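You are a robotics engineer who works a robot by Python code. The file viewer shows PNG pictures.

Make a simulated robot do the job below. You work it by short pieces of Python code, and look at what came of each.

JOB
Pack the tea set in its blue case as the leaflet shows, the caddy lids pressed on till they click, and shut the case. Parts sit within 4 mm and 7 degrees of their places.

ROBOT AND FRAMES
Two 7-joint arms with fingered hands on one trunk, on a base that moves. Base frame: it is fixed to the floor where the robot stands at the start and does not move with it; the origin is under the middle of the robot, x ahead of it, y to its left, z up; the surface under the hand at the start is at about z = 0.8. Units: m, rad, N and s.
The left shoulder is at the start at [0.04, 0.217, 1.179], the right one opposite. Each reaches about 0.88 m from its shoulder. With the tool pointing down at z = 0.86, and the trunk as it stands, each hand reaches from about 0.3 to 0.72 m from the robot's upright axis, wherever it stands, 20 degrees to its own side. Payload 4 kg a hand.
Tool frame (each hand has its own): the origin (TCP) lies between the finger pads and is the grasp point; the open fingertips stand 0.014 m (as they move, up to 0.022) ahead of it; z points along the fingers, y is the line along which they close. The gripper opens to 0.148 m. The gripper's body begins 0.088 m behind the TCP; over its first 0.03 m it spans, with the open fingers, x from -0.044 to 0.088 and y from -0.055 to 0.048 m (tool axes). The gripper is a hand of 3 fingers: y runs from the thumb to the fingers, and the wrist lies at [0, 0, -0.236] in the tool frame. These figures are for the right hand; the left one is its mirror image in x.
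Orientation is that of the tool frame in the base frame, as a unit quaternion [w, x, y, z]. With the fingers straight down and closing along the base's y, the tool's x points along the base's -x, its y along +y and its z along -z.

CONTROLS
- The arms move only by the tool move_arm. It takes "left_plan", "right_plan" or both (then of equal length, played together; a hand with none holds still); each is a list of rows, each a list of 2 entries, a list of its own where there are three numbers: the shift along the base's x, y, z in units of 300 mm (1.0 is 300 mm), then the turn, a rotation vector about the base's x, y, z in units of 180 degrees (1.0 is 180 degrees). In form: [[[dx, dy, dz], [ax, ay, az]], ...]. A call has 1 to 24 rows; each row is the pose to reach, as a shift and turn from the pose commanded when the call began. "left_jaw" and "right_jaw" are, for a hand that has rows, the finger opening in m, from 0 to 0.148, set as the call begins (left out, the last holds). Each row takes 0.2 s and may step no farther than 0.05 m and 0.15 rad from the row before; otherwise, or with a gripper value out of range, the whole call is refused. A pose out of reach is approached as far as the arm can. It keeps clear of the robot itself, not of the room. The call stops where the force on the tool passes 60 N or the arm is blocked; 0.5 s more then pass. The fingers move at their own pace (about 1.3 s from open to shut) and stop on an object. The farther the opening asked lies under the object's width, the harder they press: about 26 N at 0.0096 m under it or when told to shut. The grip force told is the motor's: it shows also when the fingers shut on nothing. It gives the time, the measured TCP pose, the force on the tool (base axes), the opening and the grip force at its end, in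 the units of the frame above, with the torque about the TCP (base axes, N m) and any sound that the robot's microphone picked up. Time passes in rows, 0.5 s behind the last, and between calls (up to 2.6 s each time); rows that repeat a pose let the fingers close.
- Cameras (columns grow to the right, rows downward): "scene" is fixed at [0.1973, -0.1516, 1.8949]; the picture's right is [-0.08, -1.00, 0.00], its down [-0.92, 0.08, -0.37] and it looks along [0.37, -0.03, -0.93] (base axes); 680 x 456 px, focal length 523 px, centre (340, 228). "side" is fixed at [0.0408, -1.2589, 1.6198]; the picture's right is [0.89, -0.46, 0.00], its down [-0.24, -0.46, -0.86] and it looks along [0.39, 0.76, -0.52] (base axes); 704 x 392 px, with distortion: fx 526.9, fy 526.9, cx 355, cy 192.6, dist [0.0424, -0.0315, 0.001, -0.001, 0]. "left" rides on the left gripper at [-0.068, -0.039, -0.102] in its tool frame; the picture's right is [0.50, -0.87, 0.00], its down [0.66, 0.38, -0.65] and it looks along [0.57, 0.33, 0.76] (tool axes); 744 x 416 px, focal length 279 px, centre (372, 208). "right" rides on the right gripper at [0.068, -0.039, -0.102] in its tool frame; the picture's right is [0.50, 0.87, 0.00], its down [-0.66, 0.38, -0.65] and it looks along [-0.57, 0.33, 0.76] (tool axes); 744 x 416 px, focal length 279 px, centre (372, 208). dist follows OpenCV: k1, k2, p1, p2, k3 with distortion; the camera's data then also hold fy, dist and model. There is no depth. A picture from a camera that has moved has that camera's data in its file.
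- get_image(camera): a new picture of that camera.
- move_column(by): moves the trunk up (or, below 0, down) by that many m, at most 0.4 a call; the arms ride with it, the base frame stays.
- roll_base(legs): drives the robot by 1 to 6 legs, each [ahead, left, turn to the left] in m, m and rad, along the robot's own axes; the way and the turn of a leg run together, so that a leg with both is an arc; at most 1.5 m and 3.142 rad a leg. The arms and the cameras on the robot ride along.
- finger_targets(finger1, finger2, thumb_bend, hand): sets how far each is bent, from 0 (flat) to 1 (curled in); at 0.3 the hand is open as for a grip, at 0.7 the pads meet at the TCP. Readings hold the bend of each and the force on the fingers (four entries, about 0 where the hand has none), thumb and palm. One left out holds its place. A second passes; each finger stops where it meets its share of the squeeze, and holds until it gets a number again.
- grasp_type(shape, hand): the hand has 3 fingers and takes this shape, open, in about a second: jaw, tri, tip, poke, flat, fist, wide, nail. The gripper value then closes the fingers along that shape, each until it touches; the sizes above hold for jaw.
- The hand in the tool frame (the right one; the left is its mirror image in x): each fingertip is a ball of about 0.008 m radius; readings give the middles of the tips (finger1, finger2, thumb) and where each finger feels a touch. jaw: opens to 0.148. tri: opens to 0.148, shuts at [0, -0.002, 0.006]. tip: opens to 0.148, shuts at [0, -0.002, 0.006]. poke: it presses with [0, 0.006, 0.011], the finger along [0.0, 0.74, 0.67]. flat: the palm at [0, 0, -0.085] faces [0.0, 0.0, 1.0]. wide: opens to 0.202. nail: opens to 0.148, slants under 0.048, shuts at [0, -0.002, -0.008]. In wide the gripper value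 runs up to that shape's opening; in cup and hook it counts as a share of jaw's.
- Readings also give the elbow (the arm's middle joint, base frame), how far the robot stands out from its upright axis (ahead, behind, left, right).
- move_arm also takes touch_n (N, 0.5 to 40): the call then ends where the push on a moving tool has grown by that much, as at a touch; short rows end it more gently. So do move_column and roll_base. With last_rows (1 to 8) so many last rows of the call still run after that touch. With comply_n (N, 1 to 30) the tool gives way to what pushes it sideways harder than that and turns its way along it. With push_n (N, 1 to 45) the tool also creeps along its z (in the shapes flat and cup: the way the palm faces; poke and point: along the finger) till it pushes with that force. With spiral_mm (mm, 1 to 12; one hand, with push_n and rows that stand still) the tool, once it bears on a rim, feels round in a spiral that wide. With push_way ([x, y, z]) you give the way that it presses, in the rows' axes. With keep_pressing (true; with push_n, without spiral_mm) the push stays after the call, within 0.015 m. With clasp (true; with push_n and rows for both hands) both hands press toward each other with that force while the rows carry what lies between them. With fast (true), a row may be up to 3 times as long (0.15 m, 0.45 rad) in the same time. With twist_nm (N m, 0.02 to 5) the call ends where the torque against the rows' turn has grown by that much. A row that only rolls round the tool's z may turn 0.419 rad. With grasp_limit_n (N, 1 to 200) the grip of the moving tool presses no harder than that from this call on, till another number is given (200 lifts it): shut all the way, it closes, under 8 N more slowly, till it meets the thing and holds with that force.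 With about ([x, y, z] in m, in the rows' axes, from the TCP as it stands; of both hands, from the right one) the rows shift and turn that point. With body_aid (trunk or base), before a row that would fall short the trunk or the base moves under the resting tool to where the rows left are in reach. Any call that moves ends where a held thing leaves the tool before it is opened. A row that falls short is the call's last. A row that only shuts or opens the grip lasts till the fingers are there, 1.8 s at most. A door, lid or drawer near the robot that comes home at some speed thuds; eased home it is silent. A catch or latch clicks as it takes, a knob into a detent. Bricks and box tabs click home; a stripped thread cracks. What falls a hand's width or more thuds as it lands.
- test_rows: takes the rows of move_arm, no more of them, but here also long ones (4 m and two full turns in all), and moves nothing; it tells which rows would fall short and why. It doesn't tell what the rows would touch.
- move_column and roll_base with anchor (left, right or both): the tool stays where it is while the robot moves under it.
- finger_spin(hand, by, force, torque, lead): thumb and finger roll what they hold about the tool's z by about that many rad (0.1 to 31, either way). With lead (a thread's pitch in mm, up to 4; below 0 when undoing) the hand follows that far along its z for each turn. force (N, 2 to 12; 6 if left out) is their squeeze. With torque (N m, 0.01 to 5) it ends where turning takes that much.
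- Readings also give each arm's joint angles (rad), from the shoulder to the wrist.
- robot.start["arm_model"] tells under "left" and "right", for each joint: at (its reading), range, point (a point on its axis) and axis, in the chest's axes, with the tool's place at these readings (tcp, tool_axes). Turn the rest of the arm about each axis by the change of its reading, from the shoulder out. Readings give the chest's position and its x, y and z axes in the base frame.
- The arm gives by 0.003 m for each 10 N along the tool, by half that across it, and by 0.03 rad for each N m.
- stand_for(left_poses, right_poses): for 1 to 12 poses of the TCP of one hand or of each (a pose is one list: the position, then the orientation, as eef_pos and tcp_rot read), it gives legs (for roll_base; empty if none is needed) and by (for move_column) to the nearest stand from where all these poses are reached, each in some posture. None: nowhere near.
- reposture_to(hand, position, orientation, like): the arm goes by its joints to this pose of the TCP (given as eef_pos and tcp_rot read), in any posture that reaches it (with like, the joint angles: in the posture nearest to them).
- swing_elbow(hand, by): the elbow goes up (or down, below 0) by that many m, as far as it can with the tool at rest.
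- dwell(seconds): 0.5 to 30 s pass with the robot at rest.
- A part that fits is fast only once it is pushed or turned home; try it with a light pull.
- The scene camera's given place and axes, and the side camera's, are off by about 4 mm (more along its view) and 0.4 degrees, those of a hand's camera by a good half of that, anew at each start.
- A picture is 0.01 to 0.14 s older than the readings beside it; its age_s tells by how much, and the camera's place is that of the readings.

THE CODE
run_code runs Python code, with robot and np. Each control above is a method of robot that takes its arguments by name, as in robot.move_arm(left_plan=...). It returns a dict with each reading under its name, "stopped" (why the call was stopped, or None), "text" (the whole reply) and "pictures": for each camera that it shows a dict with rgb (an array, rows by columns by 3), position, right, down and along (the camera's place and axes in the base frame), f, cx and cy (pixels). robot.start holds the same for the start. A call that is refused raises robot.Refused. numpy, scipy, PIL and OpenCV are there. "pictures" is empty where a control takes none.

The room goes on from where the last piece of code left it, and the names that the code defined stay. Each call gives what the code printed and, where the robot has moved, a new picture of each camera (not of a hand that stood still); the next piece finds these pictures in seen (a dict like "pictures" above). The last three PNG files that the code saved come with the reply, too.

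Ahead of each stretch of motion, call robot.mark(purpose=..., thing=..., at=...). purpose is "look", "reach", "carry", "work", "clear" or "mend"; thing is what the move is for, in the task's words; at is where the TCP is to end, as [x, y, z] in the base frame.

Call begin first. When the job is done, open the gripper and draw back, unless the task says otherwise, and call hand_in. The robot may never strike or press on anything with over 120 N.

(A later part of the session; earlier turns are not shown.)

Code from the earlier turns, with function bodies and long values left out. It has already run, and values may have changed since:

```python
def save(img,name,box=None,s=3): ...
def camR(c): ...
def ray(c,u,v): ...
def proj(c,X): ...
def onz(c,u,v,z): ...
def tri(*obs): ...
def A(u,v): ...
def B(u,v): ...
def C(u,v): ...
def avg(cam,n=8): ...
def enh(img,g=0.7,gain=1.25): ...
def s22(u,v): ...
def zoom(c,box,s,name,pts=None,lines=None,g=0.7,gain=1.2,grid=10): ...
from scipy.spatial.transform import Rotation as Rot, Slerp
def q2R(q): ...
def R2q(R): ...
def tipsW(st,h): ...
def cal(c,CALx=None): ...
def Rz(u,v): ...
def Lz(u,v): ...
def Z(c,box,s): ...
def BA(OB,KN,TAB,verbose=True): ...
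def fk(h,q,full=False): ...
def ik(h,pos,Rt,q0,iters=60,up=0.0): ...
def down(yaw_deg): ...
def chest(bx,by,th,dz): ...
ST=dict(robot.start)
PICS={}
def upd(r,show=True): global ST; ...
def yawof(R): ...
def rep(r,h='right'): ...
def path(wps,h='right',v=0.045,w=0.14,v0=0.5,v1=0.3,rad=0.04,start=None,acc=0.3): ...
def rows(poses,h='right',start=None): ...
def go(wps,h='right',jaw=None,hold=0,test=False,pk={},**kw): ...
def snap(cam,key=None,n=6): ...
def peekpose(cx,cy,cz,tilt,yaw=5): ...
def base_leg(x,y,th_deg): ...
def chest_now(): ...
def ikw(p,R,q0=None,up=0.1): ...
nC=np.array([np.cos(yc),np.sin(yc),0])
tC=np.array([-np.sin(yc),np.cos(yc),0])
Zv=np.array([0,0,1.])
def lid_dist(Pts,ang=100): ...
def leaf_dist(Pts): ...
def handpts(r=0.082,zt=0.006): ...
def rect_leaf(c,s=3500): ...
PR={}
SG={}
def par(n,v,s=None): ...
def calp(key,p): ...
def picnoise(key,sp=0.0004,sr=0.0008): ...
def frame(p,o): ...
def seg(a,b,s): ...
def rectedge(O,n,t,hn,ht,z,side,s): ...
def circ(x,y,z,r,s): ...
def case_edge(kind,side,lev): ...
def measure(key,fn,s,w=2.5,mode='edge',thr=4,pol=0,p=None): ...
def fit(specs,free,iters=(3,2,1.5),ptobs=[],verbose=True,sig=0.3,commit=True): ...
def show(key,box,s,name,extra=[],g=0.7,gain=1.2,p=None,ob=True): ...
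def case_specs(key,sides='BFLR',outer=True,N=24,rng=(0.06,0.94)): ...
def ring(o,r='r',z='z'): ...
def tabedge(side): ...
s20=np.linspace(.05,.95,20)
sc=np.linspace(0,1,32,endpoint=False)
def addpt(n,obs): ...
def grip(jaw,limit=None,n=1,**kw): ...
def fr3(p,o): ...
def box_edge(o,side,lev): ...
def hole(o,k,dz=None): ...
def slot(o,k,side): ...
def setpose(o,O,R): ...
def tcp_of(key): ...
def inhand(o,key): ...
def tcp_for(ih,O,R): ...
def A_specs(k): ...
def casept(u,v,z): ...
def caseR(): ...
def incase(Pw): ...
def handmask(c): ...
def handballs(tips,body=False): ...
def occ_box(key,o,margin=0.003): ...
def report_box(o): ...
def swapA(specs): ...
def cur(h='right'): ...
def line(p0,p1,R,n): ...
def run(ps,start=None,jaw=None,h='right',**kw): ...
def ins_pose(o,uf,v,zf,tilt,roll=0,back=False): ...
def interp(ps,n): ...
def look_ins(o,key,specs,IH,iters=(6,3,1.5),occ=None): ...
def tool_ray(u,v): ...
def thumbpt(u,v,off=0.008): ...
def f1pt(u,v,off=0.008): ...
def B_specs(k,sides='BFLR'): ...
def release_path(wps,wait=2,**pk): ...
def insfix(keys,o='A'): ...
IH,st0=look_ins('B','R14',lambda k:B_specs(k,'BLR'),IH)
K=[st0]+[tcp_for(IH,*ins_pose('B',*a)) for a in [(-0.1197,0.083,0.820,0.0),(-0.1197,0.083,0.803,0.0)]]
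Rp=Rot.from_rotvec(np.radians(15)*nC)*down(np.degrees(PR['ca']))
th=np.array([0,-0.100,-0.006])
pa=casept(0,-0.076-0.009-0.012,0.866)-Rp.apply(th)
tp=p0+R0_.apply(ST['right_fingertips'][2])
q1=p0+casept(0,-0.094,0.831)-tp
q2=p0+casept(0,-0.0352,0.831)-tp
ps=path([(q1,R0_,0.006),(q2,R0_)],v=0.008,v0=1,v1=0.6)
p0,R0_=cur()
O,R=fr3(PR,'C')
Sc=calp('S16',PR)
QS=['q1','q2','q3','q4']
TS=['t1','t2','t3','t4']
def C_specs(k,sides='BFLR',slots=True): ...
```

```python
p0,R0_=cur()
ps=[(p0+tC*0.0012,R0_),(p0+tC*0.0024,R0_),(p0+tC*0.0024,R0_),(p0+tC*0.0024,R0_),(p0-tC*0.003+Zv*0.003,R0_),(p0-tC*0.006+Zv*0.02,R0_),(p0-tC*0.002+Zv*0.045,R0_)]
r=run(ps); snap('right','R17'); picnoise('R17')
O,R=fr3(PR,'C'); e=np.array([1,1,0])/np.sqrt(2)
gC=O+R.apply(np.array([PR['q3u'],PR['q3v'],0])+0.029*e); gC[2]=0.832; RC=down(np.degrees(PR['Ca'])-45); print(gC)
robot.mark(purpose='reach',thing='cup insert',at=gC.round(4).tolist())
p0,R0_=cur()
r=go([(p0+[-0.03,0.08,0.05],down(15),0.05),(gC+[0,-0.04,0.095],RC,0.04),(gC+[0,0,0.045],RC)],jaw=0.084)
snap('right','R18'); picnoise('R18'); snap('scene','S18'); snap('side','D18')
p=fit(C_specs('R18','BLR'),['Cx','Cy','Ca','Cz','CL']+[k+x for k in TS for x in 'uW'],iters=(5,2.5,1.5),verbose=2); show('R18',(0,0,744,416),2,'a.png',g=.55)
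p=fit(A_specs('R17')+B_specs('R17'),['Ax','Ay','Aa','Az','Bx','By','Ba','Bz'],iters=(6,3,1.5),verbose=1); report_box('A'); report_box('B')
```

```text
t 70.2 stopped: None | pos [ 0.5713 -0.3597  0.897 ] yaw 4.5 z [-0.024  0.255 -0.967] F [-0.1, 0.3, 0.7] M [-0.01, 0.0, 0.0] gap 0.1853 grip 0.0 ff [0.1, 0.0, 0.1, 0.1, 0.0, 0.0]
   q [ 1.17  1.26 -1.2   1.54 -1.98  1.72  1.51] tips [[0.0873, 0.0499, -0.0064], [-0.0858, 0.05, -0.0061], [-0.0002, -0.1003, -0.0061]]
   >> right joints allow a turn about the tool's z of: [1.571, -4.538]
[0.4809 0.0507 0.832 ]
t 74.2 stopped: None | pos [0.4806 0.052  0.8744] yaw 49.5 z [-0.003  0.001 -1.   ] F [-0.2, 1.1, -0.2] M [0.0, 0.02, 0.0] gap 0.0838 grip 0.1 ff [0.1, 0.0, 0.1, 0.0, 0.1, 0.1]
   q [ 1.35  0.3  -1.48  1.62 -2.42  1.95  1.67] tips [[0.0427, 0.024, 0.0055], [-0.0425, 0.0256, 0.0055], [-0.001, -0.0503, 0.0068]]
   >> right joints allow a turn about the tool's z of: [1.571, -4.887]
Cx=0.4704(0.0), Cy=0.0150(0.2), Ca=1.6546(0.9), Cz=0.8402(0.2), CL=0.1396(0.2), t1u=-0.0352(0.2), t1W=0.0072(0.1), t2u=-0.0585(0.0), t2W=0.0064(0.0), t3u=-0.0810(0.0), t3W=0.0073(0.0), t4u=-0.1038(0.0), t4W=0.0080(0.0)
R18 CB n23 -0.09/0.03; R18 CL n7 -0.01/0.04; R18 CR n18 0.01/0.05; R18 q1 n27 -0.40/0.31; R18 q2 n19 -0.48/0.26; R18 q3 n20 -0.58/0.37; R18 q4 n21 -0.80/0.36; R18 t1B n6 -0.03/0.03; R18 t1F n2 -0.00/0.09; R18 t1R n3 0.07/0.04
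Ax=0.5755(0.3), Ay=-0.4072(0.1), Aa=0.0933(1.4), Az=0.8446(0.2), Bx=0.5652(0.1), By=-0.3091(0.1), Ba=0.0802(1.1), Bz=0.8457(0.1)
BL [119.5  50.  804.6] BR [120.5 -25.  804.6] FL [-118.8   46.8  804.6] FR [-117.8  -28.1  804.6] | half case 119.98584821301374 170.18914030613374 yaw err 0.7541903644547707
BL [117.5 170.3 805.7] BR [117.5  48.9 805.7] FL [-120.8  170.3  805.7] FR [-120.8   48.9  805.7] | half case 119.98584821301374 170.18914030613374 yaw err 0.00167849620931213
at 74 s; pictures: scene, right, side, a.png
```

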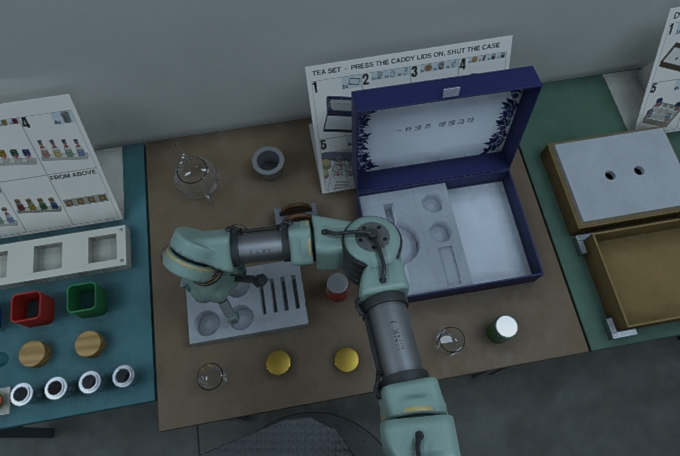

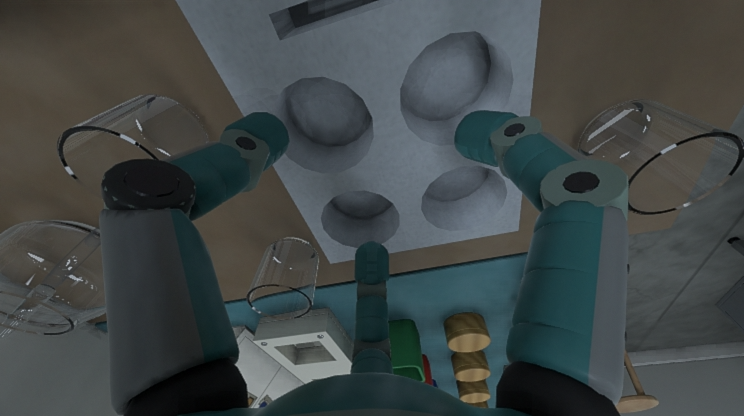

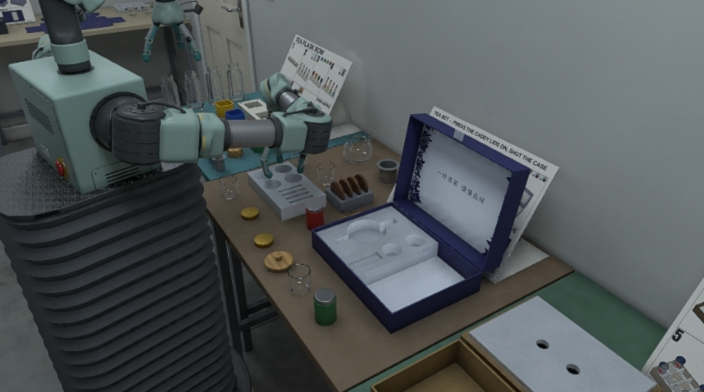

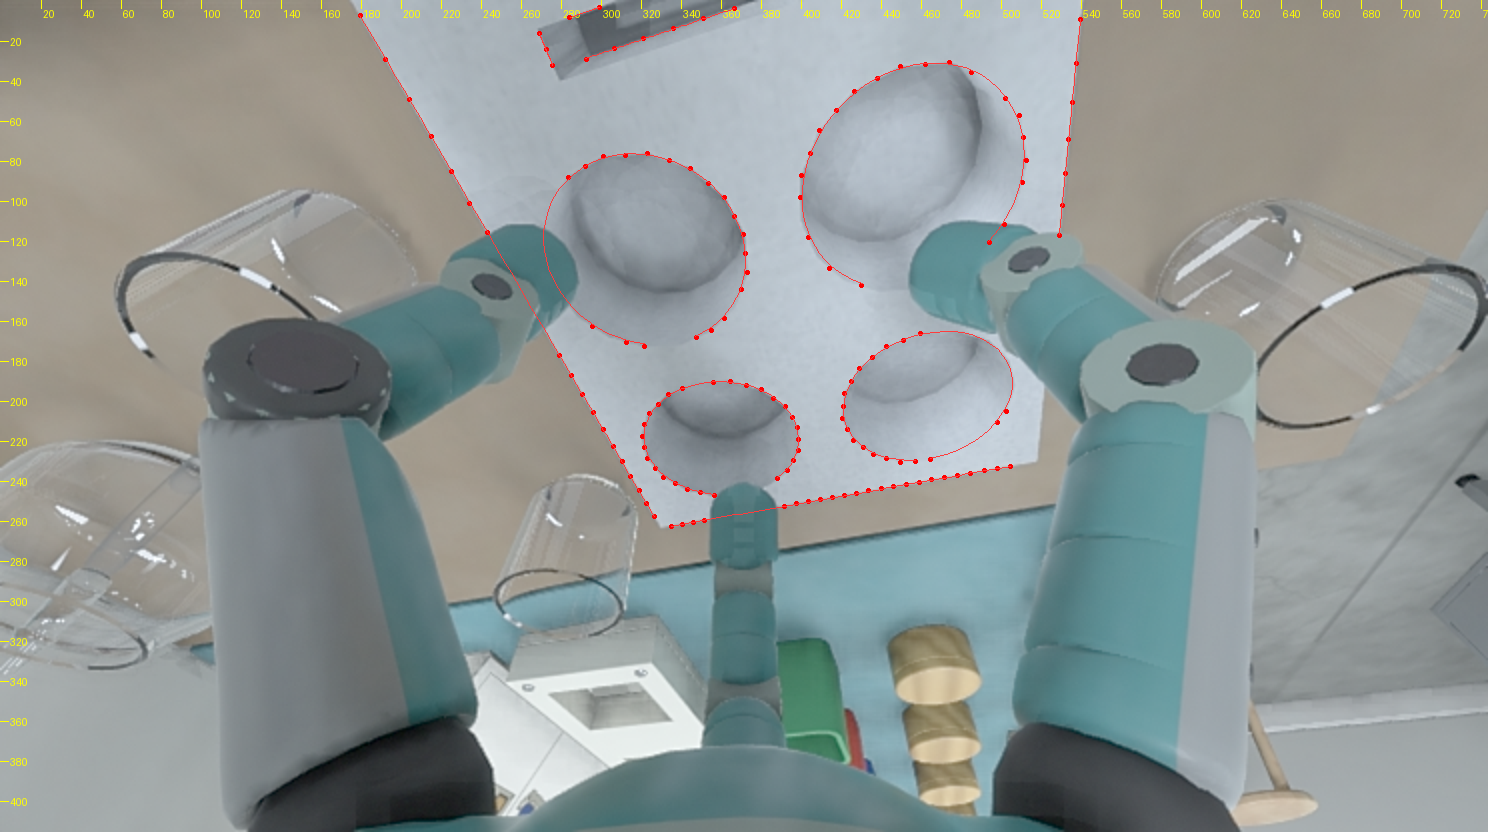

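```python
r=upd(robot.finger_targets(thumb_bend=0.6,hand='right'))
O,R=fr3(PR,'C'); gC=O+R.apply(np.array([PR['q3u'],PR['q3v'],0])+0.029*e); gC[2]=0.831; RC=down(np.degrees(PR['Ca'])-45)
print([ (R.inv().apply(gC+RC.apply(t)-O)*1000).round(1) for t in ST['right_fingertips']])
r=go([(gC,RC)],pk=dict(v=0.02))
snap('right','R19')
```

```text
t 75.2 stopped: None | pos [0.481  0.0515 0.8735] yaw 49.5 z [-0.003  0.001 -1.   ] F [0.3, -1.2, 0.4] M [-0.01, 0.01, -0.02] gap 0.052 grip 0.1 ff [0.0, 0.1, 0.0, 0.0, 0.0, 0.1]
   q [ 1.35  0.3  -1.48  1.62 -2.42  1.95  1.67] tips [[0.0427, 0.024, 0.0055], [-0.0425, 0.0256, 0.0055], [0.0, -0.0269, 0.0063]]
   >> left_mean force: [-0.09, -0.04, 0.05] | right_mean force: [0.25, -0.14, 0.26]
[array([ 20.8,  33.8, -14.7]), array([ 82.2, -25.3, -14.7]), array([ 15. , -32.4, -15.5])]
t 76.4 stopped: None | pos [0.4787 0.0525 0.8317] yaw 50.0 z [ 0.005 -0.002 -1.   ] F [0.7, -0.6, -0.4] M [0.01, 0.0, -0.03] gap 0.0516 grip 0.2 ff [0.0, 0.0, 0.0, 0.0, 0.0, 0.0]
   q [ 1.28  0.29 -1.51  1.59 -2.46  1.88  1.68] tips [[0.0427, 0.024, 0.0055], [-0.0425, 0.0256, 0.0055], [0.0004, -0.026, 0.0055]]
   >> right joints allow a turn about the tool's z of: [1.571, -4.887]
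at 76 s; pictures: scene, right, side
```

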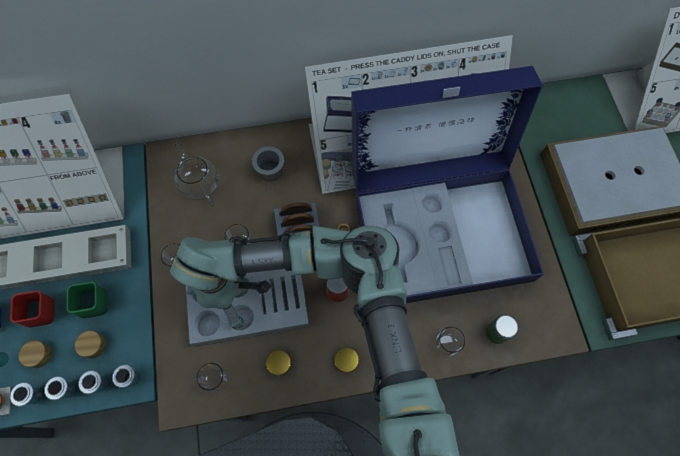

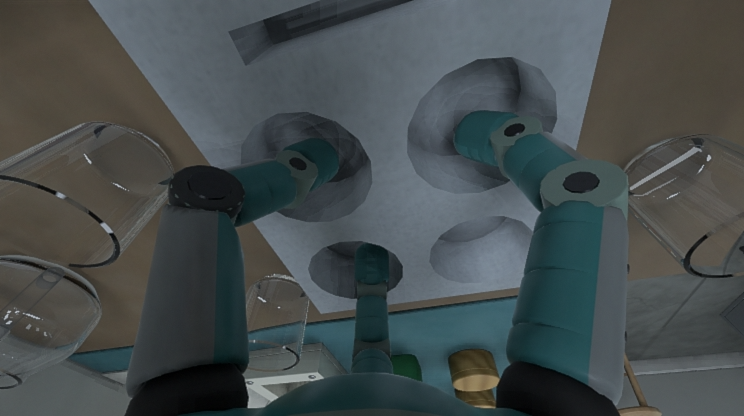

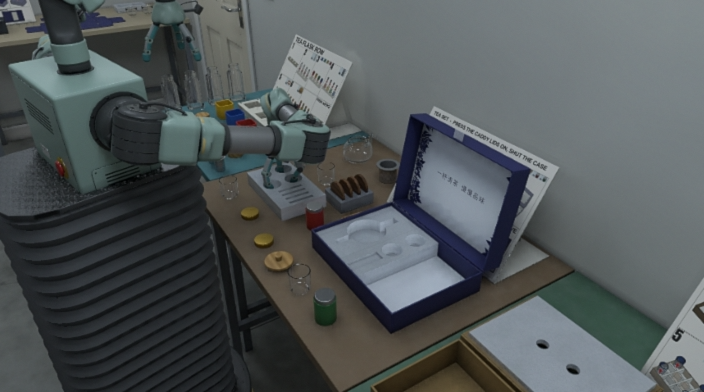

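```python
r=upd(robot.finger_targets(finger1=0.68,finger2=0.68,thumb_bend=0.78,hand='right')); print(ST['right_bend'])
```

```text
t 77.8 stopped: None | pos [0.4787 0.0525 0.8318] yaw 50.0 z [ 0.005 -0.002 -1.   ] F [-0.1, 0.5, -0.3] M [0.09, 0.03, 0.05] gap 0.0207 grip 7.5 ff [4.5, 4.6, 0.1, 0.0, 6.3, 0.1]
   q [ 1.28  0.29 -1.51  1.59 -2.46  1.88  1.68] tips [[0.0312, 0.0179, 0.0101], [-0.0313, 0.0193, 0.0092], [0.0004, 0.0016, 0.0009]]
   >> left_mean force: [0.09, -0.06, -0.02] | right_mean force: [0.2, -0.09, -0.02] | right_touch: [[0.0258, 0.0156, 0.01], [-0.0262, 0.0147, 0.0105], [-0.0003, 0.0086, 0.0007]]
[0.54, 0.54, 0.83]
at 78 s; pictures: scene, right, side
```

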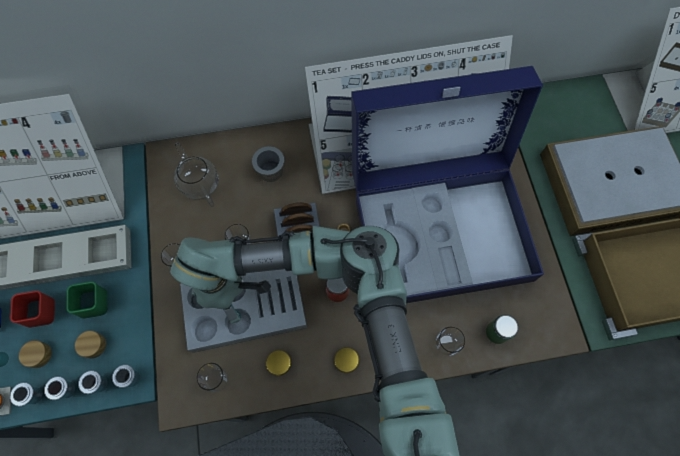

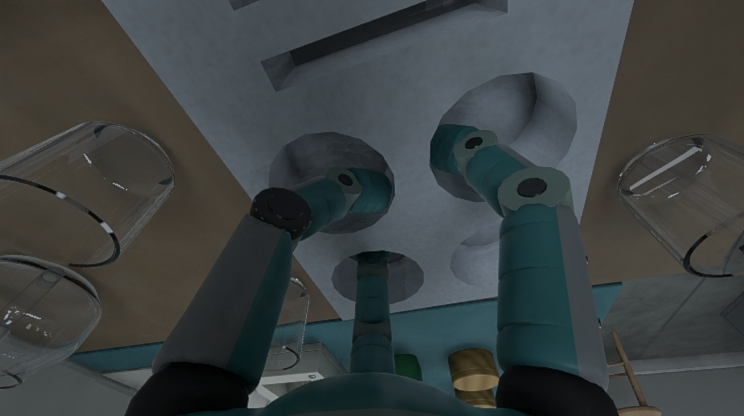

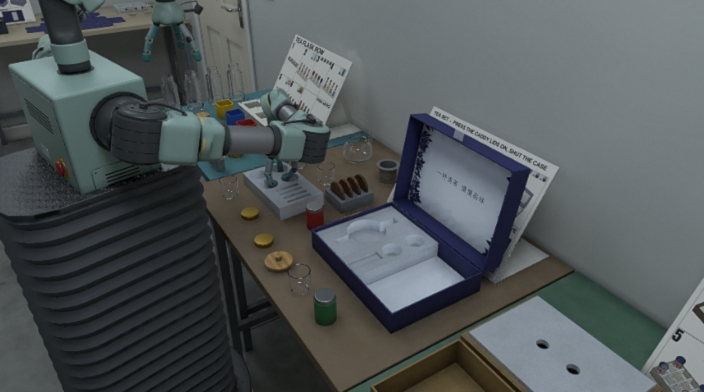

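```python
snap('right','R20'); picnoise('R20'); snap('scene','S20'); snap('side','D20')
C6=['C'+x for x in('x','y','z','a','rx','ry')]; SG['Crx']=SG['Cry']=(0,0.2)
d=cur()[1].apply([0,0.012,0]); PR['Cx']+=d[0]; PR['Cy']+=d[1]
p=fit(C_specs('S20','BFLR',False)[:4]+C_specs('R20','BLR',False),C6,iters=(12,7,3,1.5),verbose=2); show('R20',(0,0,744,416),2,'a.png',g=.55); show('S20',(165,240,325,360),8,'b.png')
zoom(PICS['D20'],(230,130,350,240),9,'c.png')
```

```text
Cx=0.4625(0.1), Cy=0.0225(0.1), Cz=0.8415(0.0), Ca=1.6957(0.9), Crx=0.0005(0.7), Cry=-0.0029(1.8)
S20 CB n18 0.08/0.08; S20 CF n25 -0.43/0.06; S20 CL n30 -0.08/0.03; S20 CR n3 -1.34/0.06; R20 CB n11 0.00/0.08; R20 CL n11 -0.08/0.06; R20 CR n18 0.06/0.01; R20 q1 n23 -0.59/0.28; R20 q3 n15 -0.15/0.58; R20 q4 n16 -0.43/0.63
at 78 s; pictures: a.png, b.png, c.png
```

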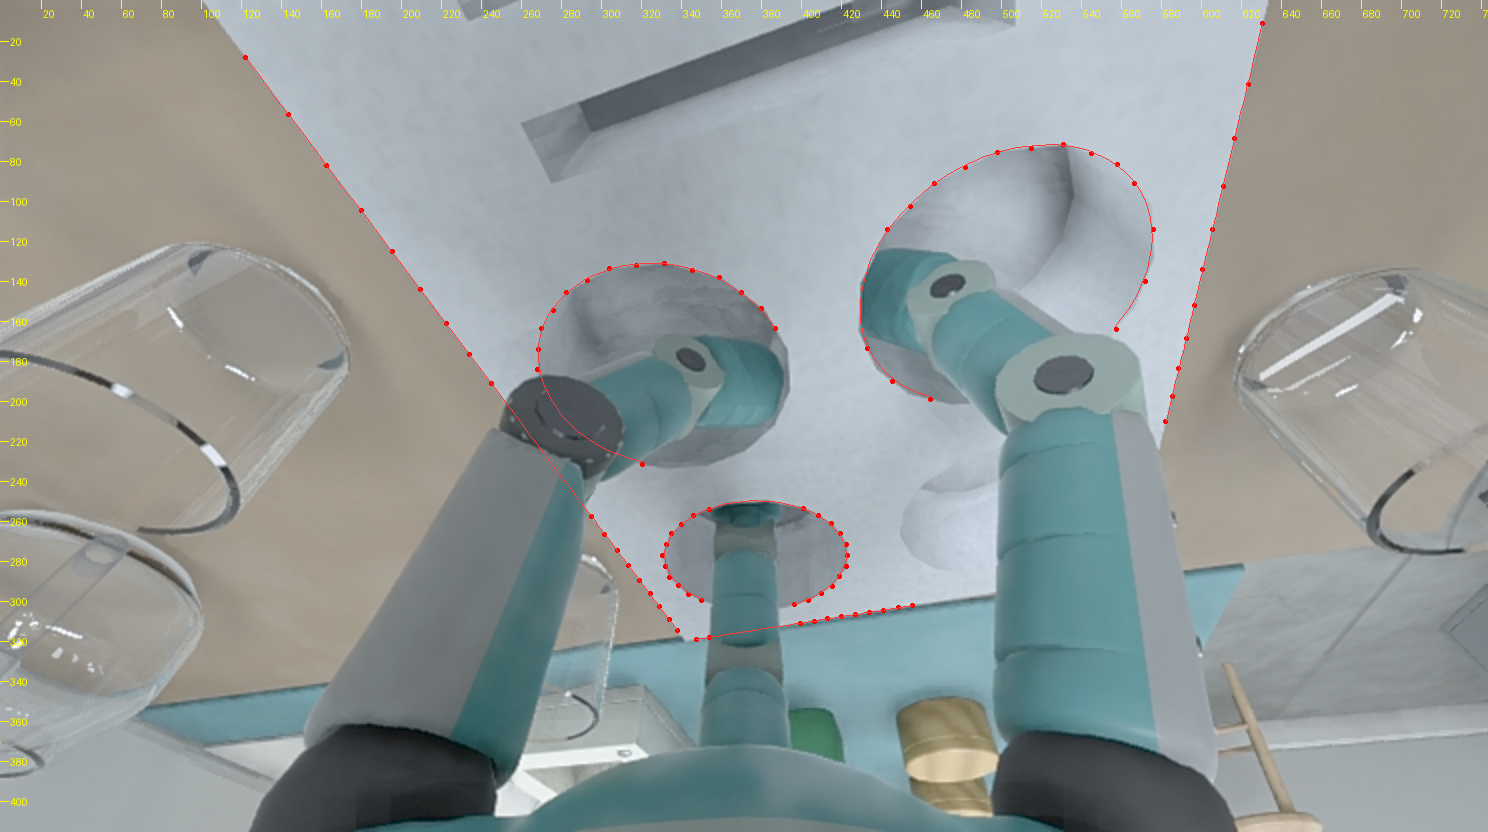

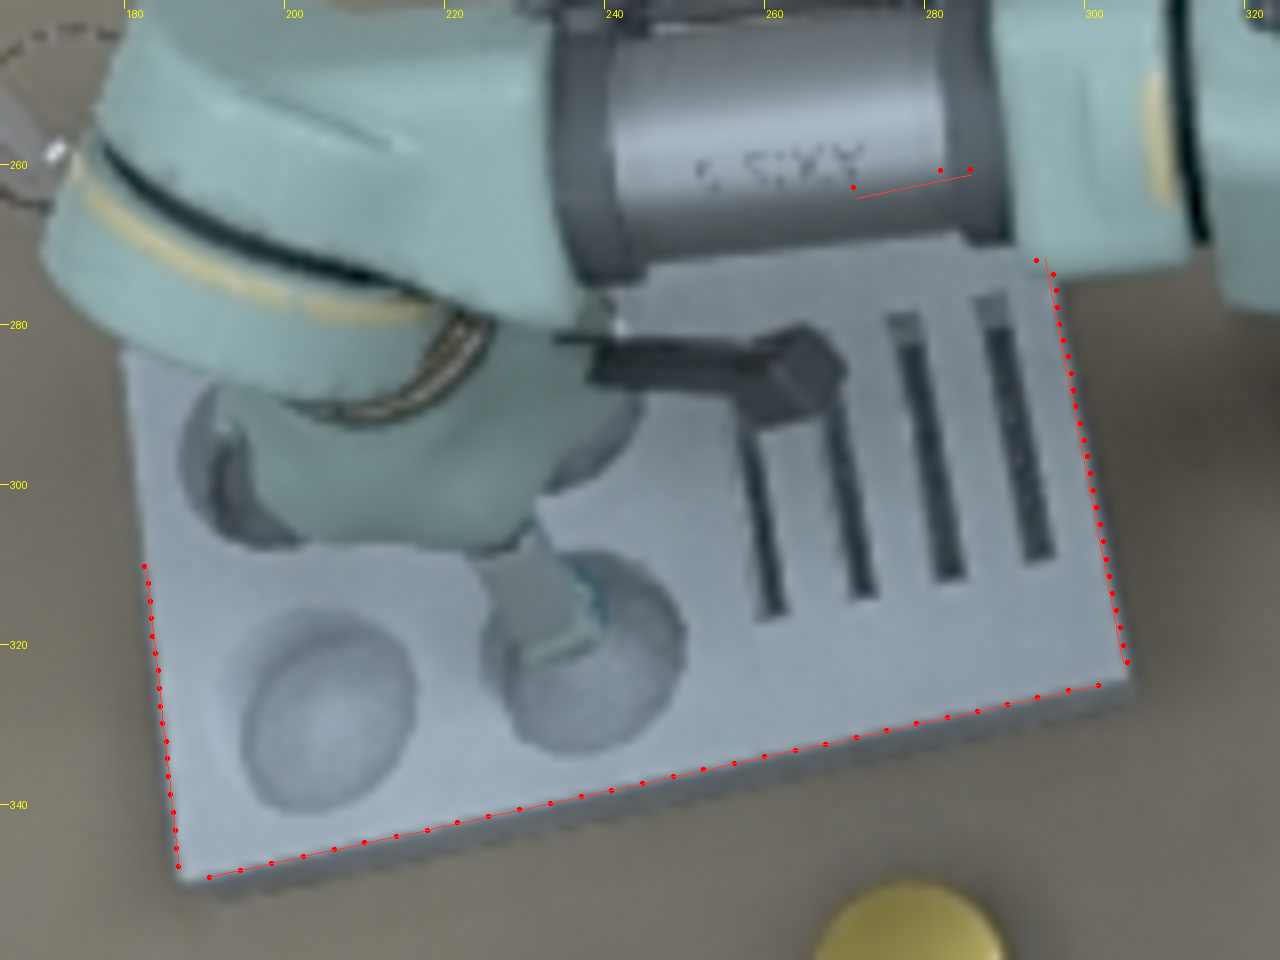

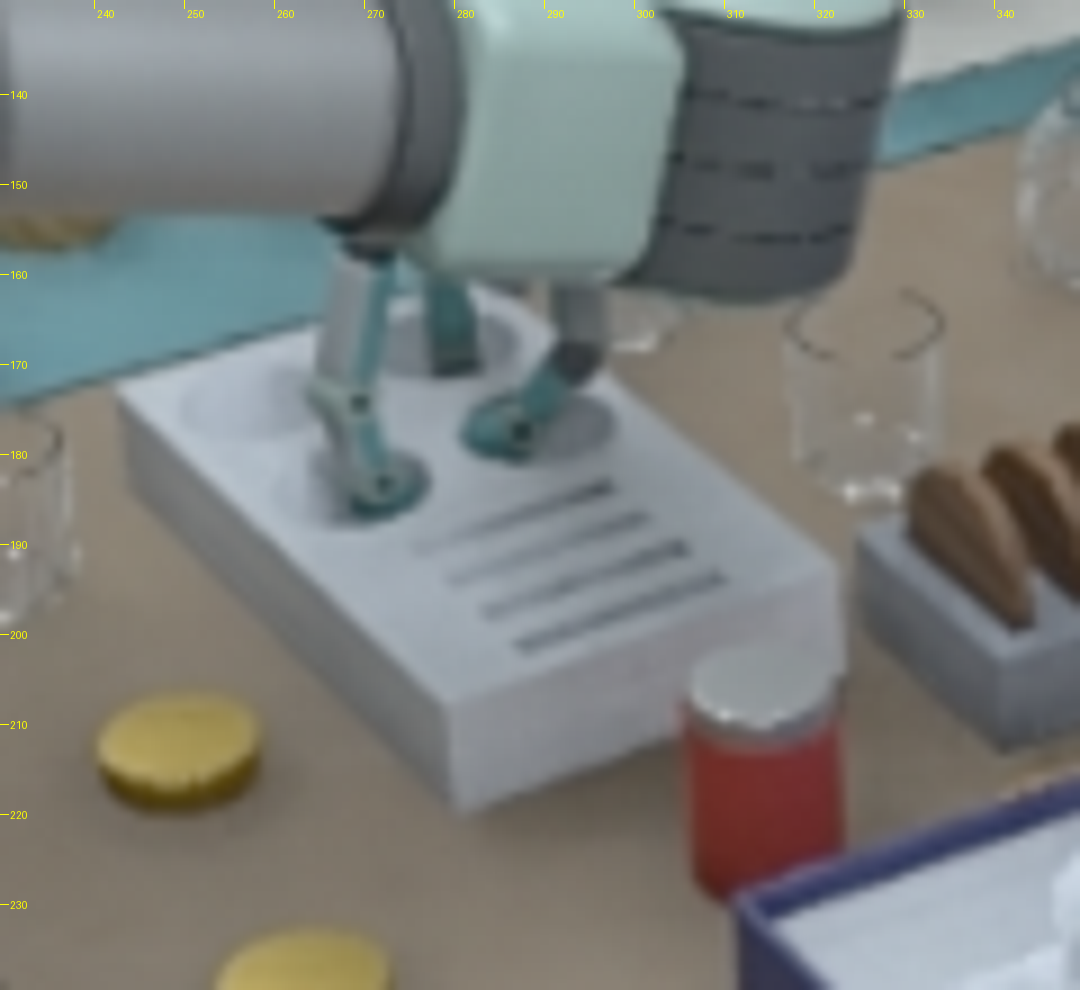

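```python
r=upd(robot.finger_targets(thumb_bend=0.75,hand='right')); print(ST['right_bend'])
```

```text
t 78.8 stopped: None | pos [0.4787 0.0524 0.8317] yaw 50.0 z [ 0.005 -0.002 -1.   ] F [-0.7, 0.0, 0.8] M [-0.03, 0.02, -0.02] gap 0.0213 grip 2.9 ff [3.1, 2.8, 0.0, 0.0, 0.2, 0.1]
   q [ 1.28  0.29 -1.51  1.59 -2.46  1.88  1.68] tips [[0.029, 0.0144, 0.0095], [-0.0304, 0.0152, 0.0101], [-0.0007, -0.0056, 0.0044]]
   >> left_mean force: [-0.01, 0.1, 0.24] | right_mean force: [0.01, -0.07, 0.0] | right_touch: [[0.0231, 0.0113, 0.0102], [-0.025, 0.0118, 0.0104], -]
[0.56, 0.55, 0.7]
at 79 s; pictures: scene, side
```

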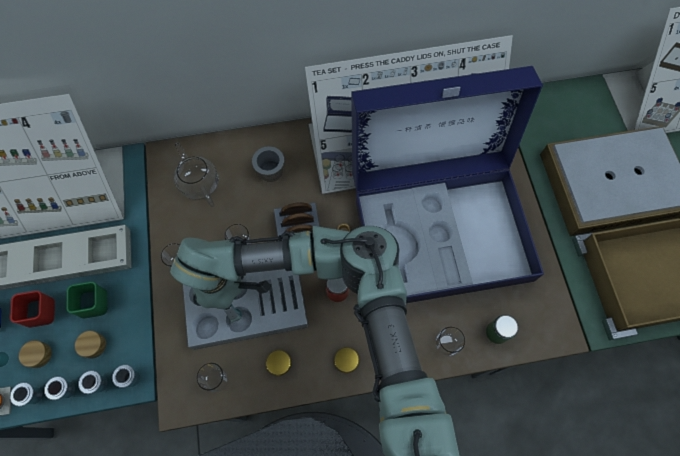

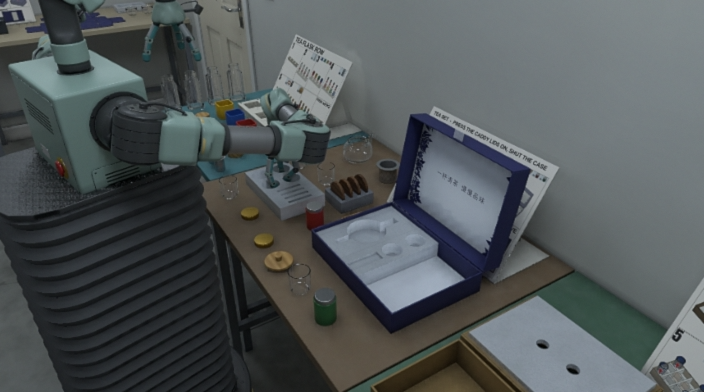

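```python
r=upd(robot.finger_targets(finger1=0.85,finger2=0.85,hand='right')); print(ST['right_bend'])
```

```text
t 79.8 stopped: None | pos [0.4787 0.0525 0.8318] yaw 50.0 z [ 0.005 -0.002 -1.   ] F [-0.4, 0.2, -0.2] M [-0.03, 0.01, 0.0] gap 0.0197 grip 5.4 ff [4.9, 4.6, 0.0, 0.0, 1.4, 0.1]
   q [ 1.28  0.29 -1.51  1.59 -2.46  1.88  1.68] tips [[0.0293, 0.0136, 0.01], [-0.0304, 0.0152, 0.0101], [-0.0003, -0.0047, 0.007]]
   >> left_mean force: [0.03, 0.22, -0.14] | right_mean force: [-0.05, -0.08, 0.83] | right_touch: [[0.024, 0.0118, 0.0095], [-0.0245, 0.0117, 0.0101], [0.0007, 0.0009, 0.0074]]
[0.56, 0.55, 0.7]
at 80 s; pictures: scene, side
```

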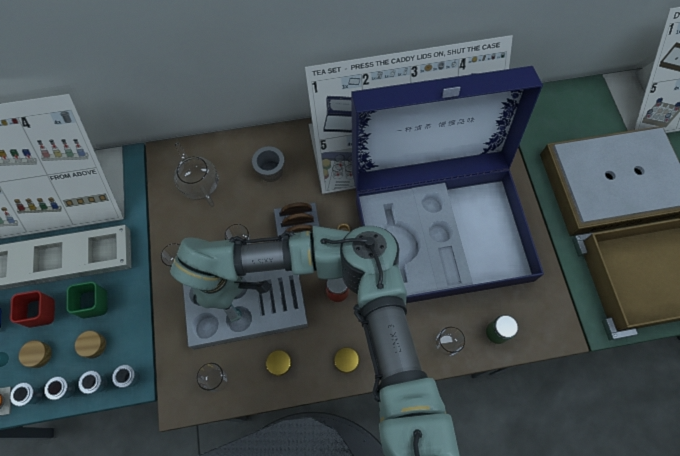

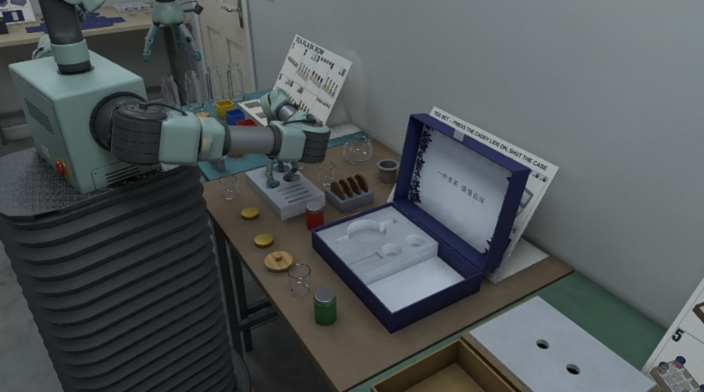

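```python
r=grip(0.0,22,n=2); print(ST['right_bend'])
robot.mark(purpose='carry',thing='cup insert',at=casept(0.035,-0.115,0.836).round(4).tolist())
p0,R0_=cur(); r=go([(p0+[0,0,0.025],R0_)],pk=dict(v=0.015,v0=0.3))
snap('right','R21'); picnoise('R21'); snap('scene','S21'); snap('side','D21')
d=cur()[1].apply([0,-0.005,0]); PR['Cx']+=d[0]; PR['Cy']+=d[1]; PR['Cz']+=0.025
p=fit(C_specs('S21','BFL',False)[:3]+C_specs('R21','BLR',False),C6,iters=(12,7,3,1.5),verbose=2); show('R21',(0,0,744,416),2,'a.png',g=.55); show('S21',(165,240,325,360),8,'b.png')
```

```text
t 80.5 stopped: None | pos [0.4786 0.0525 0.8318] yaw 50.1 z [ 0.004 -0.005 -1.   ] F [-0.2, 1.2, 1.5] M [0.03, 0.04, 0.01] gap 0.0079 grip 21.6 ff [26.8, 26.6, 0.0, 0.0, 23.6, 0.0]
   q [ 1.28  0.29 -1.51  1.59 -2.46  1.88  1.68] tips [[0.0281, 0.0129, 0.0085], [-0.0278, 0.0143, 0.009], [-0.0006, -0.0033, 0.006]]
   >> left_mean force: [-0.13, -0.08, 0.12] | right_mean force: [0.19, 0.29, 0.23] | right_touch: [[0.024, 0.0104, 0.0094], [-0.0241, 0.0124, 0.0089], [0.0002, 0.0019, 0.0062]] | right joints allow a turn about the tool's z of: [1.571, -4.887]
[0.57, 0.57, 0.7]
t 81.9 stopped: None | pos [0.4815 0.0505 0.8583] yaw 50.0 z [ 0.004 -0.    -1.   ] F [-0.1, 0.6, 0.3] M [0.02, -0.02, 0.02] gap 0.0082 grip 21.9 ff [27.2, 27.0, 0.1, 0.0, 24.2, 0.1]
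   q [ 1.33  0.3  -1.5   1.61 -2.44  1.92  1.67] tips [[0.0281, 0.0129, 0.0085], [-0.0278, 0.0143, 0.009], [-0.0006, -0.0033, 0.006]]
   >> right_touch: [[0.0244, 0.0116, 0.0088], [-0.0239, 0.0117, 0.0082], [-0.0006, 0.0007, 0.0068]] | right joints allow a turn about the tool's z of: [1.571, -4.887]
Cx=0.4667(0.1), Cy=0.0186(0.1), Cz=0.8680(0.0), Ca=1.6620(0.9), Crx=-0.0251(0.7), Cry=-0.0457(1.9)
S21 CB n18 0.05/0.09; S21 CF n23 -1.08/0.15; S21 CL n30 -0.26/0.05; R21 CB n15 -0.09/0.12; R21 CL n9 0.01/0.02; R21 CR n17 0.05/0.04; R21 q1 n23 -0.56/0.27; R21 q2 n13 -0.31/0.27; R21 q3 n16 -0.42/0.61; R21 q4 n14 -0.70/0.40
at 82 s; pictures: scene, right, side, a.png, b.png
```

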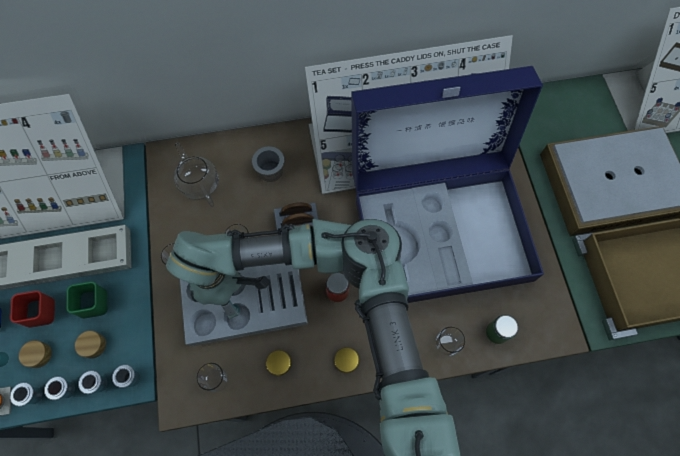

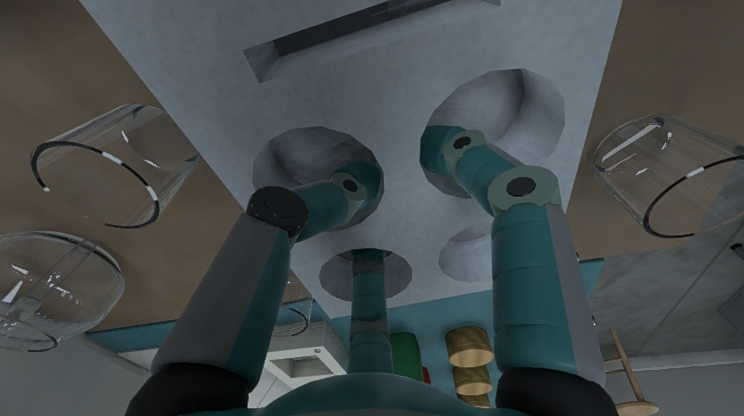

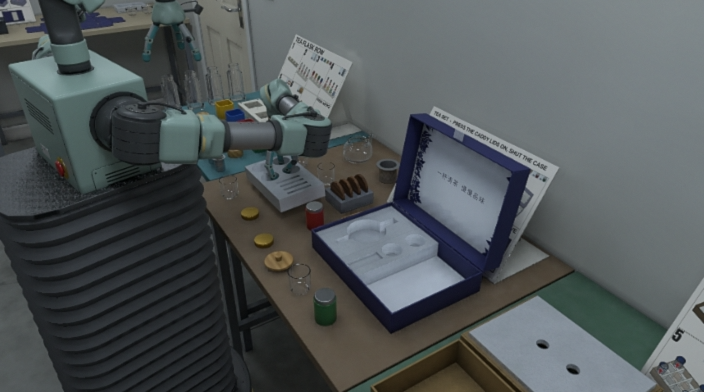

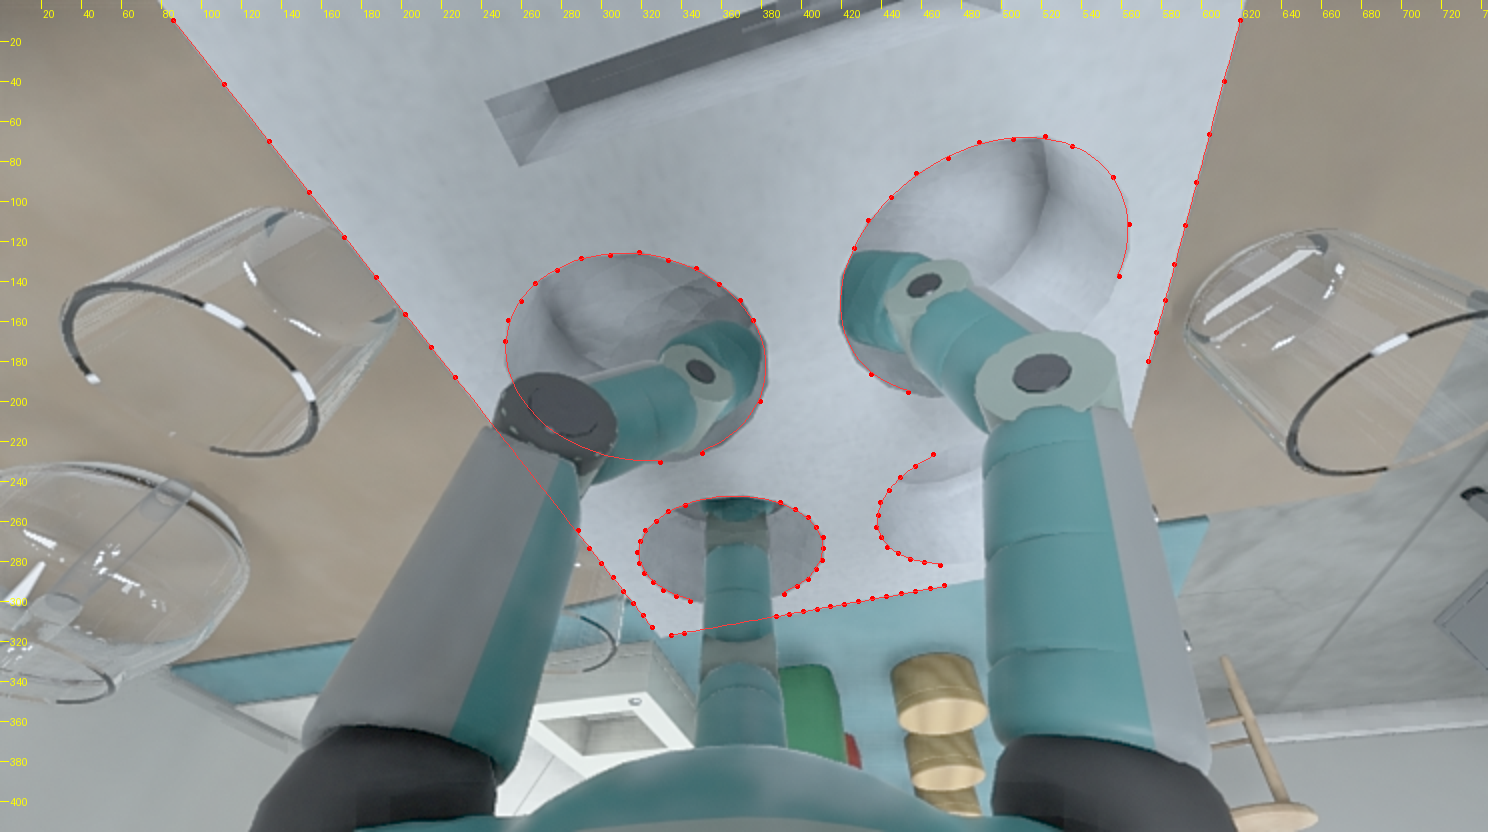

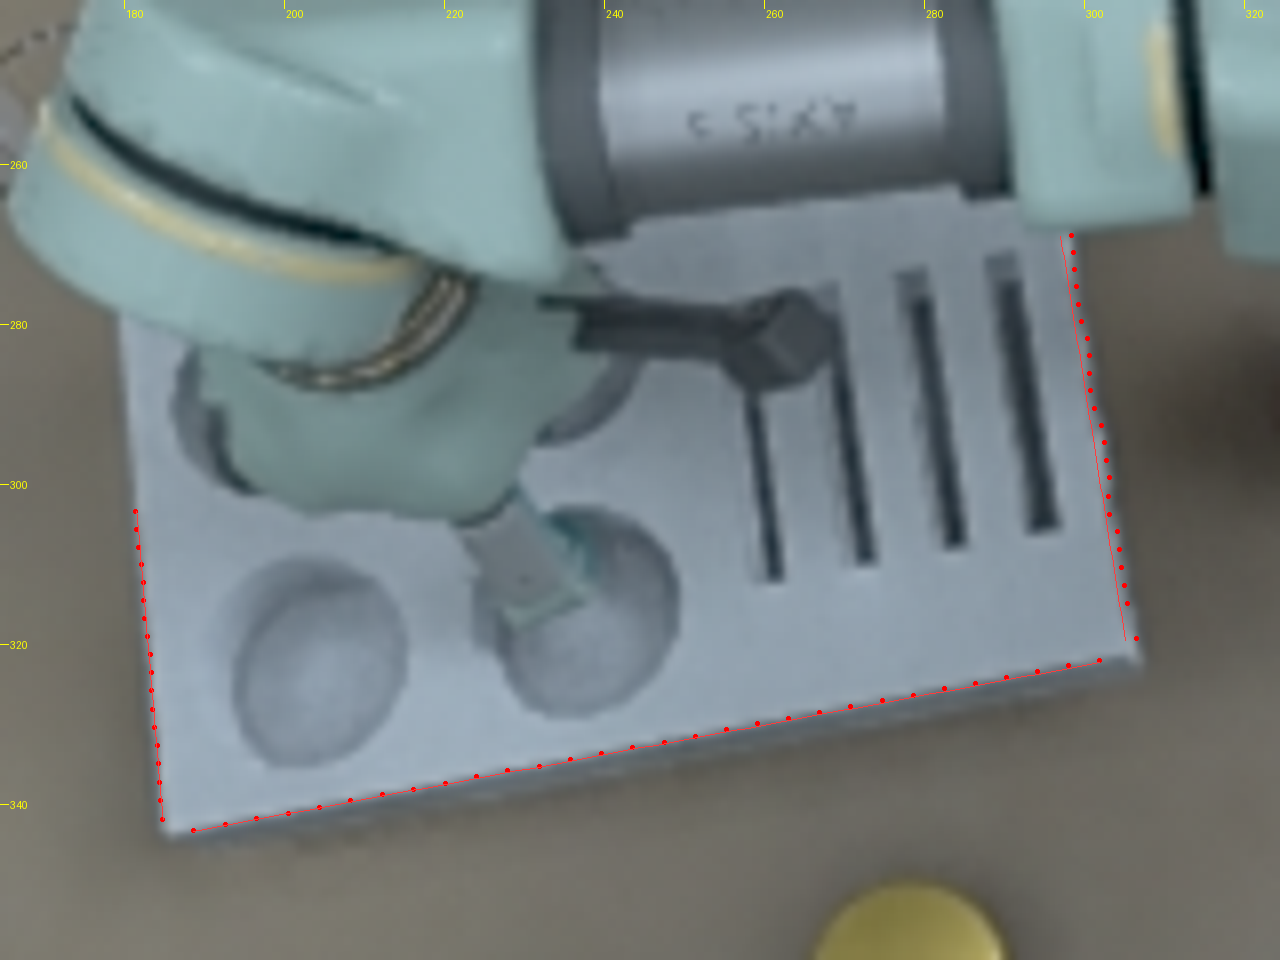

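```python
IH=inhand('C','R21'); vC=-0.0975
ph,Rh=tcp_for(IH,*ins_pose('C',-0.115,vC,0.866,3.5)); p0,R0_=cur(); print(ph,Rh.apply([0,0,1]),yawof(Rh))
wp=[(p0+[0,0,0.075],R0_,0.025),(np.array([0.56,-0.30,0.955]),down(-25),0.08),(ph+[-0.012,0.0,0.04],Rh,0.03),(ph,Rh)]
ps=path(wp,v=0.04,w=0.13,v0=0.3)
g=np.array([[a*.119,b*.07,z] for a in np.linspace(-1,1,9) for b in np.linspace(-1,1,7) for z in(0,-.04)])
print([ (round(float(lid_dist(p+R.apply(IH[0]+IH[1].apply(g))).min()),3),round(float((p+R.apply(IH[0]+IH[1].apply(g)))[:,2].min()),3)) for p,R in ps])
go(wp,test=True,pk=dict(v=0.04,w=0.13,v0=0.3))
```

```text
[ 0.6185 -0.528   0.9052] [ 0.0845  0.0441 -0.9954] -40.503168783550336
[(0.194, 0.835), (0.195, 0.859), (0.195, 0.892), (0.181, 0.9), (0.177, 0.902), (0.178, 0.904), (0.17, 0.906), (0.151, 0.908), (0.123, 0.911), (0.086, 0.913), (0.053, 0.915), (0.046, 0.917), (0.043, 0.918), (0.04, 0.919), (0.037, 0.919), (0.033, 0.916), (0.03, 0.912), (0.027, 0.909), (0.021, 0.899), (0.011, 0.878), (0.005, 0.866)]
21 rows; every row is in reach
right fingertips at the last pose, as now bent (base frame): [[0.605, -0.499, 0.896], [0.648, -0.535, 0.898], [0.616, -0.53, 0.899]]
at 82 s; pictures: scene, side
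```

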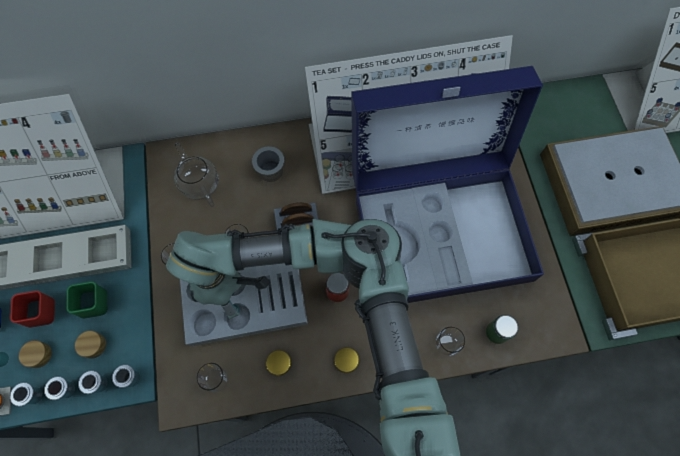

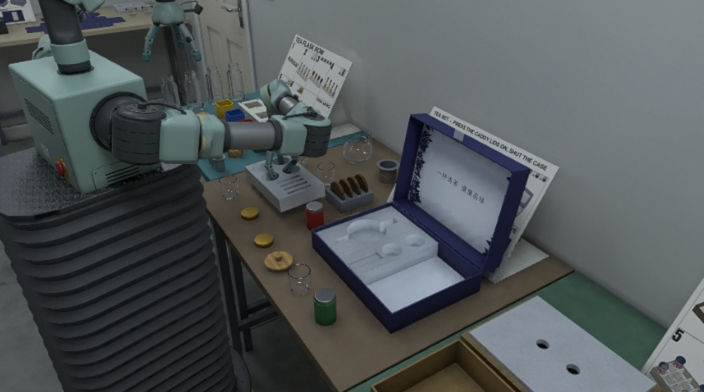

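```python
ph,Rh=tcp_for(IH,*ins_pose('C',-0.117,vC,0.866,3.5))
wp=[(p0+[0,0,0.075],R0_,0.025),(np.array([0.56,-0.30,0.955]),down(-25),0.08),(ph+[-0.012,0.0,0.04],Rh,0.03),(ph,Rh)]
r=go(wp,pk=dict(v=0.04,w=0.13,v0=0.3))
snap('scene','S22'); snap('side','D22')
IH,st0=look_ins('C','R22',lambda k:C_specs(k,'BLR',False),IH,iters=(9,5,3,1.5))
```

```text
t 87.4 stopped: None | pos [ 0.6142 -0.5289  0.9034] yaw -40.4 z [ 0.086  0.043 -0.995] F [-1.3, -0.7, -0.4] M [-0.03, -0.04, -0.02] gap 0.0084 grip 22.1 ff [28.4, 28.0, 0.0, 0.0, 22.0, 0.1]
   q [ 1.18  1.3  -1.16  1.17 -2.19  1.76  1.87] tips [[0.0285, 0.0137, 0.0094], [-0.0278, 0.0143, 0.009], [-0.0006, -0.0033, 0.006]]
   >> right_touch: [[0.0241, 0.0118, 0.0086], [-0.0231, 0.0137, 0.009], [-0.0008, 0.0017, 0.0066]] | right joints allow a turn about the tool's z of: [1.222, -4.887]
R22c_0=0.0000(0.4), R22c_1=0.0000(0.4), R22c_2=0.0000(0.4), R22c_3=0.0000(0.8), R22c_4=0.0000(0.8), R22c_5=0.0000(0.8)

Cx=0.5833(0.1), Cy=-0.5135(0.1), Cz=0.9117(0.0), Ca=0.0891(1.0), Crx=-0.0228(1.7), Cry=-0.0404(0.7)
R22 CB n9 -0.02/0.03; R22 CL n7 -0.02/0.07; R22 CR n16 0.03/0.03; R22 q1 n22 -0.51/0.27; R22 q2 n11 -0.25/0.20; R22 q3 n14 -0.61/0.36; R22 q4 n14 -0.73/0.56
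BL [120.1 -25.8 874.5] BR [ 121.2 -165.3  878.1] FL [-118.   -28.   865.3] FR [-116.9 -167.6  869. ] | half case 119.98584821301374 170.18914030613374 yaw err 0.5082104477270172
at 87 s; pictures: scene, right, side, a.png, b.png
```

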